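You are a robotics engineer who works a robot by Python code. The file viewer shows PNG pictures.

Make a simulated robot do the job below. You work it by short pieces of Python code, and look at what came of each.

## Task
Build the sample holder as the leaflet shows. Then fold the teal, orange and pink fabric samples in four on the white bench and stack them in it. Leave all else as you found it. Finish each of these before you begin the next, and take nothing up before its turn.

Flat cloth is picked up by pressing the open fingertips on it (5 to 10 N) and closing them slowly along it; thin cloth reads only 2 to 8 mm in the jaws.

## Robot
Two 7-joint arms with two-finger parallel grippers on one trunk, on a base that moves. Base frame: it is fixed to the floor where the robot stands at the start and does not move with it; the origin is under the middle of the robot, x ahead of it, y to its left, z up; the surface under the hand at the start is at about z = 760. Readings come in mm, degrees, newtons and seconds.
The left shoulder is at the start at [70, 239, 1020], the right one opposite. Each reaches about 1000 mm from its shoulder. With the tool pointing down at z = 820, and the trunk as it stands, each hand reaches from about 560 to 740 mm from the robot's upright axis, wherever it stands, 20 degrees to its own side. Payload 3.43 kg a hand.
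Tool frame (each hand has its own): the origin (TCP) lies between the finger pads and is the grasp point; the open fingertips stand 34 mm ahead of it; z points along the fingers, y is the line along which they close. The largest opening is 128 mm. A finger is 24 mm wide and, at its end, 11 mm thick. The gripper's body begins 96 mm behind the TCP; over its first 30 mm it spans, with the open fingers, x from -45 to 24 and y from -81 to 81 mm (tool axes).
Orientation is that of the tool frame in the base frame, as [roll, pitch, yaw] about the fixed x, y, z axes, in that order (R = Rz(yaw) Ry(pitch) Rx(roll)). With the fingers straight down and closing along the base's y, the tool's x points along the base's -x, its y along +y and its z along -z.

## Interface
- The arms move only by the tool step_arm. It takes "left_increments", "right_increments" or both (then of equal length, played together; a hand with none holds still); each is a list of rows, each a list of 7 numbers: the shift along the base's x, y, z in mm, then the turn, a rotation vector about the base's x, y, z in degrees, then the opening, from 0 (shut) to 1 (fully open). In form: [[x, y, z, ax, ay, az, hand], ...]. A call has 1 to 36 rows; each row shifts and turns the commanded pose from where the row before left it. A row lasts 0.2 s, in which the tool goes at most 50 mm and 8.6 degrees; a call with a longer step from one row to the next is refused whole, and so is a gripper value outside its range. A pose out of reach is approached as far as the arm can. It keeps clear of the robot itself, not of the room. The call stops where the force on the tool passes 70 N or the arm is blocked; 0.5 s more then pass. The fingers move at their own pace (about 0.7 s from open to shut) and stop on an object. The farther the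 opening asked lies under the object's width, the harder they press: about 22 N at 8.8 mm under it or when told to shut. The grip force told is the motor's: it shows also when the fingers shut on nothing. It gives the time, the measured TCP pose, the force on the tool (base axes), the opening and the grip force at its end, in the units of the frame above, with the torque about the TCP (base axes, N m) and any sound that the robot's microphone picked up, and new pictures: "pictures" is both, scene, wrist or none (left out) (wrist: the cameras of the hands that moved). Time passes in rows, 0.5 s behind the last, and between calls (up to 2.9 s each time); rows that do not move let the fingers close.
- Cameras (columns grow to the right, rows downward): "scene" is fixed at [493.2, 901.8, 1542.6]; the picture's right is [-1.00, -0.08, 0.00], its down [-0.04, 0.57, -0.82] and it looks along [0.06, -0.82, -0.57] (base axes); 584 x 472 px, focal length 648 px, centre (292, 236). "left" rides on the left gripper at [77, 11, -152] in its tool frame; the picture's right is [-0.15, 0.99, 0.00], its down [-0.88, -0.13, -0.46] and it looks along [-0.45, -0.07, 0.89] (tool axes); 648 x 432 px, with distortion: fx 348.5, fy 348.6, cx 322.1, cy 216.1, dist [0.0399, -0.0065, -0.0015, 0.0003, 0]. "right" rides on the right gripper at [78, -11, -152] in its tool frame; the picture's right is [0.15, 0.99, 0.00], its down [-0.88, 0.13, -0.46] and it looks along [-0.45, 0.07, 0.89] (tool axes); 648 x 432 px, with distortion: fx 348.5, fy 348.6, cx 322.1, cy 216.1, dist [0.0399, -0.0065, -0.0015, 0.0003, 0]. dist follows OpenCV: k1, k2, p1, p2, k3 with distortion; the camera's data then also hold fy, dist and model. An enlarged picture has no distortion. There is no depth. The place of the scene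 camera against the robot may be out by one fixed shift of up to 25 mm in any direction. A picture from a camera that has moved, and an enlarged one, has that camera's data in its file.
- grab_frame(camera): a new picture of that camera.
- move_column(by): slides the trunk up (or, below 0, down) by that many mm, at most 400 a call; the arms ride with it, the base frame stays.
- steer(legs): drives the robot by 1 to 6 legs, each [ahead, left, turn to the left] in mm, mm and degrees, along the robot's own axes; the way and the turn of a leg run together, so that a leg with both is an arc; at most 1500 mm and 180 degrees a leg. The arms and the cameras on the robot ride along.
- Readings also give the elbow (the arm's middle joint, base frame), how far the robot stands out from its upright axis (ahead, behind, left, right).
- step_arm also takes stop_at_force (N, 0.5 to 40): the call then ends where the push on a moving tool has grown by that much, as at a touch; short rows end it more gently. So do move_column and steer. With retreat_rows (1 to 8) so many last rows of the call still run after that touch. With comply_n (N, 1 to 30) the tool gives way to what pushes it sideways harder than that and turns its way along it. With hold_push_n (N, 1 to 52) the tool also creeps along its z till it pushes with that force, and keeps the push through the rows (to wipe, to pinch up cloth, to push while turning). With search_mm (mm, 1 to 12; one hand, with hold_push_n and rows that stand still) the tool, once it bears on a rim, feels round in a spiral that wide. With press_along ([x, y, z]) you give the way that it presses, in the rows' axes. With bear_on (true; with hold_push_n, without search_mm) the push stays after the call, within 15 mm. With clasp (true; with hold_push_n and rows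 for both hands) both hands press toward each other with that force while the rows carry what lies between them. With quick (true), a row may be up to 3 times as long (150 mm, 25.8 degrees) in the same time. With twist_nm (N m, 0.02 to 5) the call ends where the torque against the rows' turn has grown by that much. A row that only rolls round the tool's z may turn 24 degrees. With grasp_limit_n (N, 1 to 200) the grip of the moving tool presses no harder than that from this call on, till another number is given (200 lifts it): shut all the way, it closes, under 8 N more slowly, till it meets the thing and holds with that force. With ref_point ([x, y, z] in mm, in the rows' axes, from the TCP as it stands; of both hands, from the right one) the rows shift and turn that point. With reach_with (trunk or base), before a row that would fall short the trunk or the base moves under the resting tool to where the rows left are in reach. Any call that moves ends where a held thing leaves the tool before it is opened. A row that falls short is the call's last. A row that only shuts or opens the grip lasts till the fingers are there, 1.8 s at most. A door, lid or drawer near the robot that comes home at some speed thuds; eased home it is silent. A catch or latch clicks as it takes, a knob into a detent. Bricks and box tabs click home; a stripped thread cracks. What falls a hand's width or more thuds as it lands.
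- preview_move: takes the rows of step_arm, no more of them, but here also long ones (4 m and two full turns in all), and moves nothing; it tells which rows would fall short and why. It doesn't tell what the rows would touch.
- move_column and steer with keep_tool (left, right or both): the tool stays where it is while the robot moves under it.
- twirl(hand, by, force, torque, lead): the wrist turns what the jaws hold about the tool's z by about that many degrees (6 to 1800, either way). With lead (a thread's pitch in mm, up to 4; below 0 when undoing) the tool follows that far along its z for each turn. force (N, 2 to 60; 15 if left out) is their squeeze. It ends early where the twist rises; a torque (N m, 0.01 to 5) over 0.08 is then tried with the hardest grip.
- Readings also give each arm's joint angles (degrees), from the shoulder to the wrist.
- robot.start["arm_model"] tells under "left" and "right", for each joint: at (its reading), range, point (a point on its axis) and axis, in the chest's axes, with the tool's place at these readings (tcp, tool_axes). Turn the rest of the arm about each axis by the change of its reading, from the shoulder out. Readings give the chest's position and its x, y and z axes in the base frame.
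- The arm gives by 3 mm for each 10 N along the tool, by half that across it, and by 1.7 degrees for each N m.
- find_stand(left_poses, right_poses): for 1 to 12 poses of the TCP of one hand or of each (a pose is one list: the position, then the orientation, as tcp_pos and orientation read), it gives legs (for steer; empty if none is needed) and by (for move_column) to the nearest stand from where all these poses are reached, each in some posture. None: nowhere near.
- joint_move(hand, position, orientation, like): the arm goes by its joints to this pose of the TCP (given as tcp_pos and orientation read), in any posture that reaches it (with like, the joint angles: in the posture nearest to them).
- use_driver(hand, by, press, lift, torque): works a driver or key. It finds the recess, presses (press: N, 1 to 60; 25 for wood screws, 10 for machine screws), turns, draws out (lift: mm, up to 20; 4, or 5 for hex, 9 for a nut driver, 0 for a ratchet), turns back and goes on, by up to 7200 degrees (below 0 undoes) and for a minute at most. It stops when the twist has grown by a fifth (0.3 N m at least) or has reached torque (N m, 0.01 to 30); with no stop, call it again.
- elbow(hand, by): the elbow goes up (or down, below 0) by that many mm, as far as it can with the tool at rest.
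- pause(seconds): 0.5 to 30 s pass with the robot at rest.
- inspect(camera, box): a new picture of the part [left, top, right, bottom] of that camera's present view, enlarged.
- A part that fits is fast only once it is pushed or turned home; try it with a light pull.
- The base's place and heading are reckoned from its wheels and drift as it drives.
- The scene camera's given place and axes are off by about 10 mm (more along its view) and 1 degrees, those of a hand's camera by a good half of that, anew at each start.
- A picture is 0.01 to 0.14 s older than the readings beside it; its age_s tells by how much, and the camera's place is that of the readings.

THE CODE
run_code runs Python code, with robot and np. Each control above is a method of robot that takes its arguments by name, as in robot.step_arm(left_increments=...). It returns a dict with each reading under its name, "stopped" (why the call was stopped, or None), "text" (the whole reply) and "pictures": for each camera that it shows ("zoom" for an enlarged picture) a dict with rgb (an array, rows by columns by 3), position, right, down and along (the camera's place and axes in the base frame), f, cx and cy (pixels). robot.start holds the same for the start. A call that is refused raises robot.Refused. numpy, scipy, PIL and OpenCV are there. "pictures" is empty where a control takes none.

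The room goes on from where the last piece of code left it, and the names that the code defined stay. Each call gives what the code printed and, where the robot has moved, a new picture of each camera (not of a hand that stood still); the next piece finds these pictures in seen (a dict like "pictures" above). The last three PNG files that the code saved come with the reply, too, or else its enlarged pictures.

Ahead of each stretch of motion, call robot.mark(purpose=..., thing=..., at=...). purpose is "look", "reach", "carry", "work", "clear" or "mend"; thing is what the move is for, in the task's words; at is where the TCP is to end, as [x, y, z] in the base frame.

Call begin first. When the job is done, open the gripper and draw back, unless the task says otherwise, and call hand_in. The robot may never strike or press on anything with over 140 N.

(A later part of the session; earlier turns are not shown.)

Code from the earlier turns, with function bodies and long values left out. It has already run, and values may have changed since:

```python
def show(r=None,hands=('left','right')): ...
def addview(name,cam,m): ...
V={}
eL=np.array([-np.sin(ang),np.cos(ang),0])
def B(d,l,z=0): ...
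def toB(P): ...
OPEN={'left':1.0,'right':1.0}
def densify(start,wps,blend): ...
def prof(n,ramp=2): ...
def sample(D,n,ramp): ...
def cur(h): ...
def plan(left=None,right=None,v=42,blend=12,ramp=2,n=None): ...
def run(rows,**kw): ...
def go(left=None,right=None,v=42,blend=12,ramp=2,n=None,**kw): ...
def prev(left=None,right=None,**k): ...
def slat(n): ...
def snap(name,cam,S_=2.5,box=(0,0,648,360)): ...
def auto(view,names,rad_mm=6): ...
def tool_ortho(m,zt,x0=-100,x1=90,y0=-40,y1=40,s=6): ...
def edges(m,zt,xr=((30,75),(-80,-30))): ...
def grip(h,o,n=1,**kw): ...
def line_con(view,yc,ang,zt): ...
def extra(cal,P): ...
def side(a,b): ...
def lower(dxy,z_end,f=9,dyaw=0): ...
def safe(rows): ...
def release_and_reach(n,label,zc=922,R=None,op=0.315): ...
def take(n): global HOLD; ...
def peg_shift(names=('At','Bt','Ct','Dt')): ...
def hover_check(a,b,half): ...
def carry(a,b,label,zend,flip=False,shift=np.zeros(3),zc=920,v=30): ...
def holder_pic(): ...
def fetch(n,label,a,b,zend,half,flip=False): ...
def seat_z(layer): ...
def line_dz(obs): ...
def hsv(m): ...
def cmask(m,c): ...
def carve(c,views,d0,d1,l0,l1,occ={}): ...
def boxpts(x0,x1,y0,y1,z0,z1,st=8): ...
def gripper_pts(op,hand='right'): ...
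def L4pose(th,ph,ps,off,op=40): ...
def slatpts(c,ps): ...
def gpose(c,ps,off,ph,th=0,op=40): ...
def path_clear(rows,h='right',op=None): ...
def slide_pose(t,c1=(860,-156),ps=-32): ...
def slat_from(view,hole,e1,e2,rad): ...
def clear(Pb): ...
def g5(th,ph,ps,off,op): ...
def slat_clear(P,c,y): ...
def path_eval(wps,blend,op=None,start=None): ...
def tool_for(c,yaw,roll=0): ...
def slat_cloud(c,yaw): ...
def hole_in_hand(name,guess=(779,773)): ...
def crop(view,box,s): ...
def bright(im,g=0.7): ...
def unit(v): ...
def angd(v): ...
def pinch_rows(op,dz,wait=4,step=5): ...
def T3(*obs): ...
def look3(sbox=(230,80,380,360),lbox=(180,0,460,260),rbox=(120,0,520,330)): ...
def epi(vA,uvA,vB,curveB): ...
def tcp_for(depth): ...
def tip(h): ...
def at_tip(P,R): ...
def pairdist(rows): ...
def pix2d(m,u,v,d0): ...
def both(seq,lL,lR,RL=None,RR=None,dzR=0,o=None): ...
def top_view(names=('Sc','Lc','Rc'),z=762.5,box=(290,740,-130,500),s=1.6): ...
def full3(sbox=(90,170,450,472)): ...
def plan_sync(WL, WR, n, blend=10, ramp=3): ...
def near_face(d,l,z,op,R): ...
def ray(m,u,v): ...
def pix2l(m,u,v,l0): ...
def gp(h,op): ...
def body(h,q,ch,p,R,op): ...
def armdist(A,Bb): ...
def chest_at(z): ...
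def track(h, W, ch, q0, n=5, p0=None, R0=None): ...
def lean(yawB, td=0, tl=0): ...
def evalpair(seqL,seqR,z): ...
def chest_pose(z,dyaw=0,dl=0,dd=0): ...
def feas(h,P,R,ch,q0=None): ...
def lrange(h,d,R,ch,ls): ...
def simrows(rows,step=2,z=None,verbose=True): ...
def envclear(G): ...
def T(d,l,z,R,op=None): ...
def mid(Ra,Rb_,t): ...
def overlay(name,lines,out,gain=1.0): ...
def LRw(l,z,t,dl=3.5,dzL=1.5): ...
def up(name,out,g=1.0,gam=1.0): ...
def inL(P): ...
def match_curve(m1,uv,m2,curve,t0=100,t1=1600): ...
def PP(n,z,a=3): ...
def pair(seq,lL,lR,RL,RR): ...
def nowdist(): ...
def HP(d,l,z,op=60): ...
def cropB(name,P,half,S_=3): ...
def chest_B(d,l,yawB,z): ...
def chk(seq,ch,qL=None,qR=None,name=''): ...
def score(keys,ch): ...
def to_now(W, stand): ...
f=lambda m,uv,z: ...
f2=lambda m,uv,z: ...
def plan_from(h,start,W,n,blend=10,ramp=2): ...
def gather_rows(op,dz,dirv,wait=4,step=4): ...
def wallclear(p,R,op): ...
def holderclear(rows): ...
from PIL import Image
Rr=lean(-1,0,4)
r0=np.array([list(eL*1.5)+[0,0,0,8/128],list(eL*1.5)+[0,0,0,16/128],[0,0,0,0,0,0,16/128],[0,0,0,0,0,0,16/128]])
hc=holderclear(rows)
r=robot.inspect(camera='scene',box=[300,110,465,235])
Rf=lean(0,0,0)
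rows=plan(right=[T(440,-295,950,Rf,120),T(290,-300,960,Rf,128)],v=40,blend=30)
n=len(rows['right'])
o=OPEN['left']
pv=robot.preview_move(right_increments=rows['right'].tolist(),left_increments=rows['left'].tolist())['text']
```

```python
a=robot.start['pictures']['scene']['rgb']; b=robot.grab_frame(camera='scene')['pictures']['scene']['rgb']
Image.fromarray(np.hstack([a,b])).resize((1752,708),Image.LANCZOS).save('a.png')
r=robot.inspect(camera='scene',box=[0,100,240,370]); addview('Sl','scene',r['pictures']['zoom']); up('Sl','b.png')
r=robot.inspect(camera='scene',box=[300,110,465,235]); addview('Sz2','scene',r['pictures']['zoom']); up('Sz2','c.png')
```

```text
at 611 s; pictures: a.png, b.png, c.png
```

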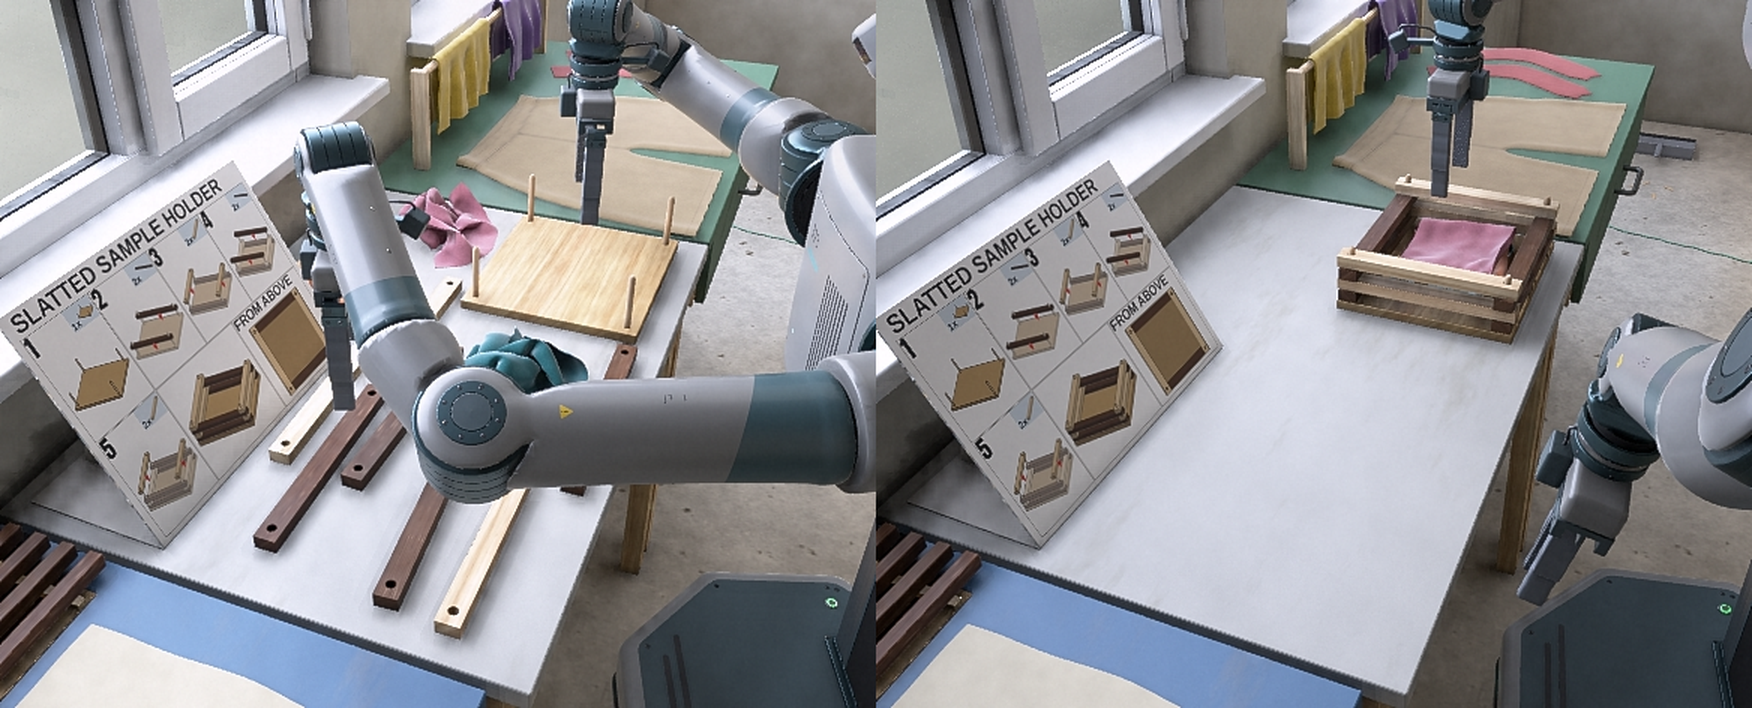

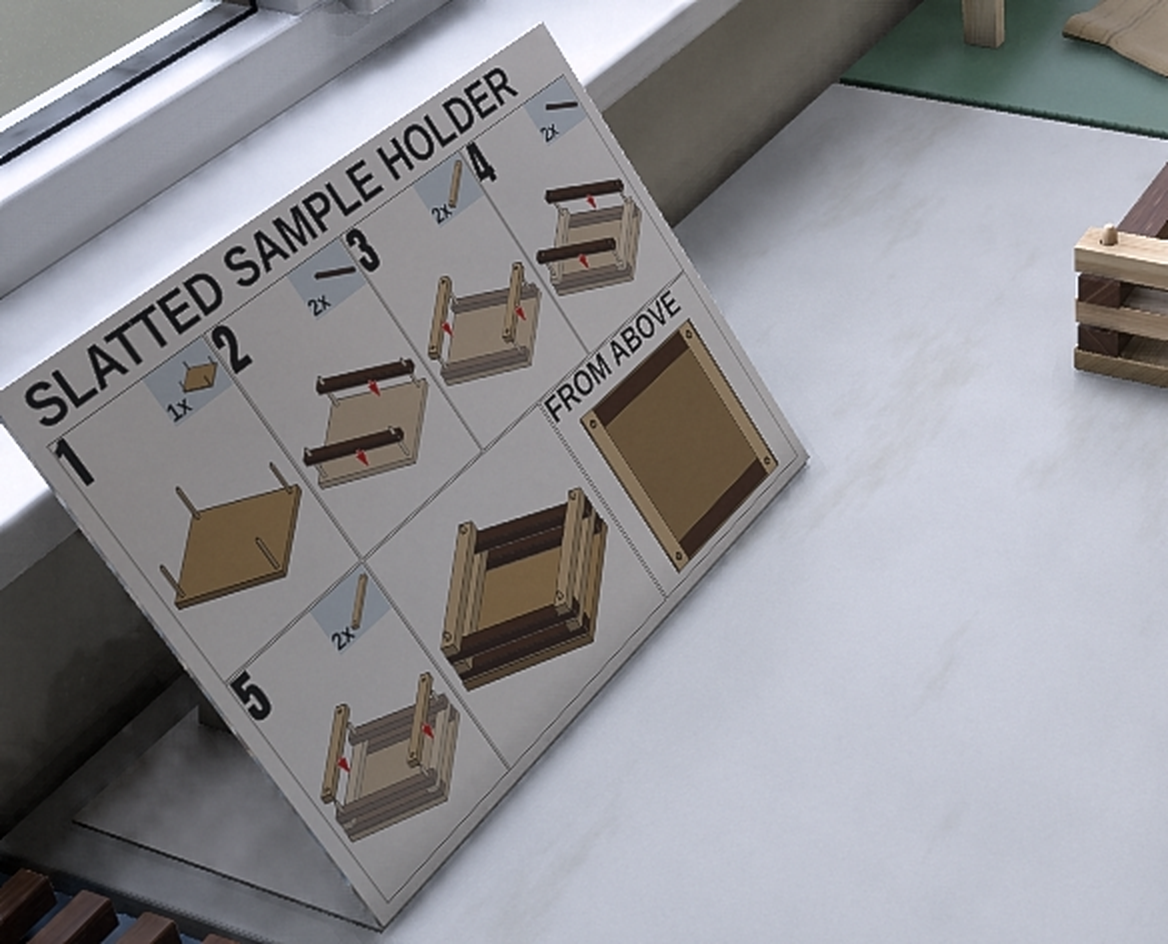

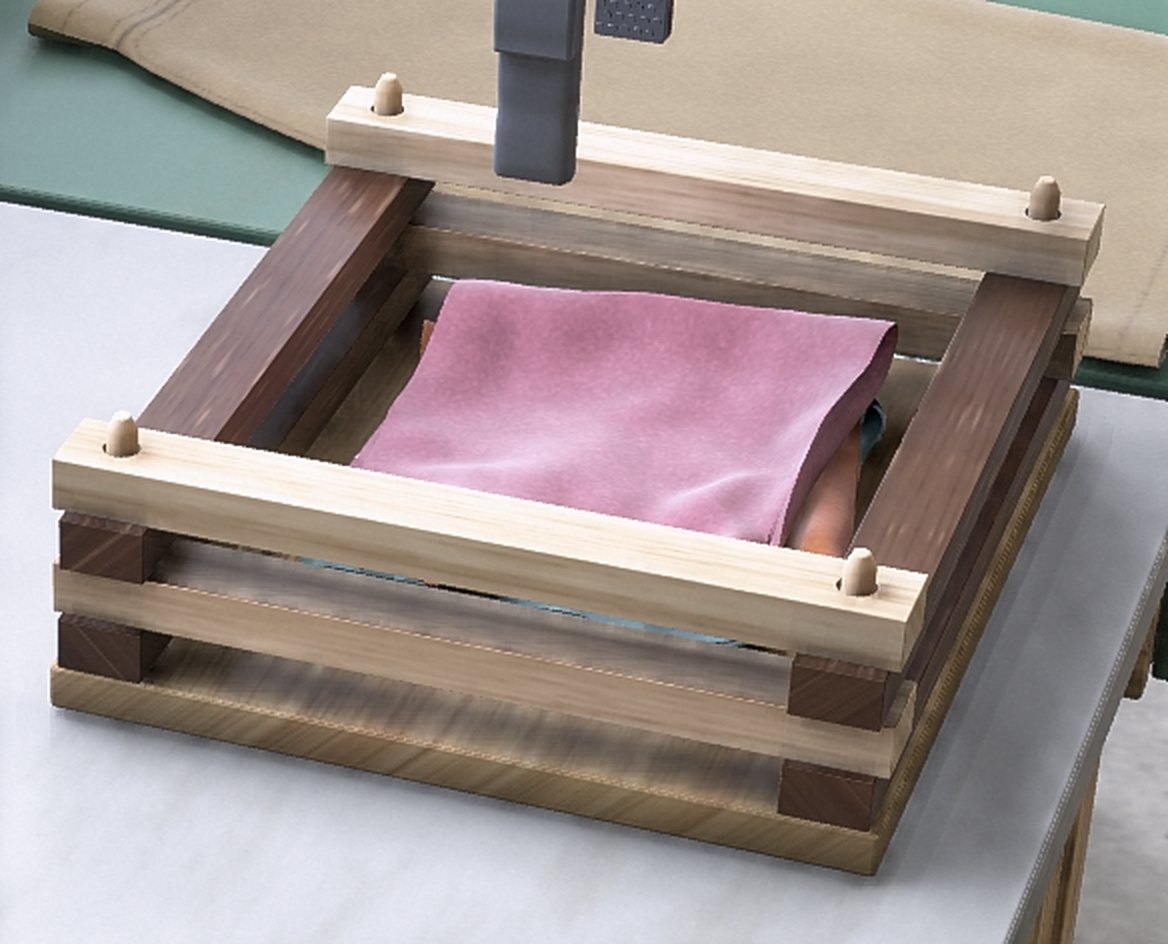

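```python
opts={'a':[T(490,-320,960,Rf,120),T(400,-450,1000,Rf,128)],'b':[T(500,-290,960,Rf,120),T(500,-290,1020,Rf,128)],'c':[T(480,-330,955,Rf,120),T(300,-520,980,lean(-20,0,0),128)],'d':[T(500,-290,950,Rf,120),T(520,-290,1040,lean(0,-25,0),128)]}
RW={}
for k,w in opts.items():
    RW[k]=plan(right=w,v=40,blend=30)
    print(k,len(RW[k]['right']),robot.preview_move(right_increments=RW[k]['right'].tolist())['text'][:200],holderclear(RW[k]))
```

```text
a 8 every row is in reach [ 72.  88. 109. 122. 138. 135. 136. 138.]
b 4 every row is in reach [ 81. 115. 150. 168.]
c 11 every row is in reach [ 70.  83. 100. 108. 118. 109. 107. 110. 118. 127. 134.]
d 6 every row is in reach [ 76. 100. 129. 156. 174. 183.]
at 611 s; pictures: scene
```

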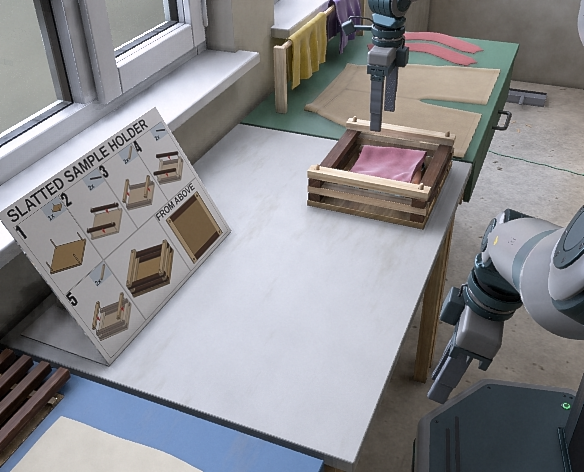

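```python
robot.mark(purpose='clear',thing='sample holder with the stacked samples',at=at_tip(B(500,-290,1020),Rf).tolist())
rows=plan(right=opts['b'],v=30,blend=30)
n=len(rows['right']); o=OPEN['left']
rows['left']=np.array([[0,0,0,0,0,0,o+(1-o)*(i+1)/n] for i in range(n)])
run(rows); show(); print(toB(tip('right')))
```

```text
t 612.5 stopped None chest z 1418.3
  left [326.5, 301.9, 883.1] [-179.1, 13.7, 164.6] F [1.1, 0.1, -0.6] T [-0.05, 0.17, -0.08] open 128.0 grip 0.2 q [55.3, 69.2, -123.6, 135.3, 10.7, -58.6, 88.3] el [285.0, 600.0, 1303.0]
  right [374.7, -440.4, 1053.6] [-179.7, 0.0, -19.4] F [-5.9, -0.3, -3.8] T [-0.06, -1.04, -0.09] open 128.0 grip 0.0 q [51.5, 73.2, -68.0, 127.6, -107.6, 84.2, 65.4] el [117.0, -660.0, 1333.0]
[ 500.2 -289.9 1019.6]
at 613 s; pictures: scene, right, left
```

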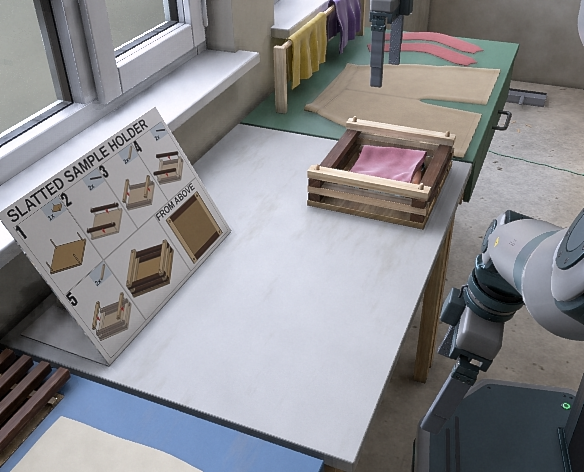

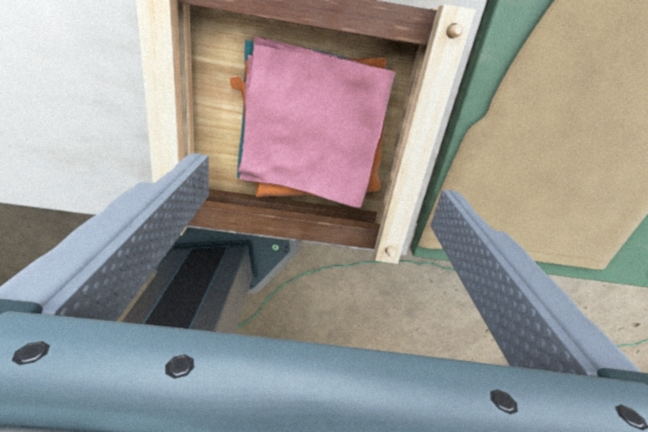

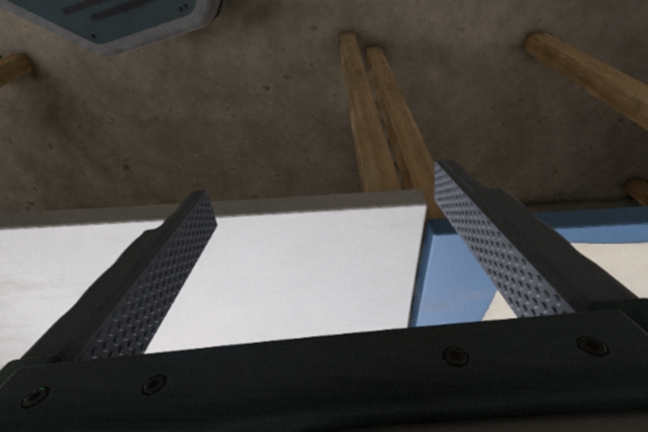

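Request:
hand_in()

```text
Handed in.
```

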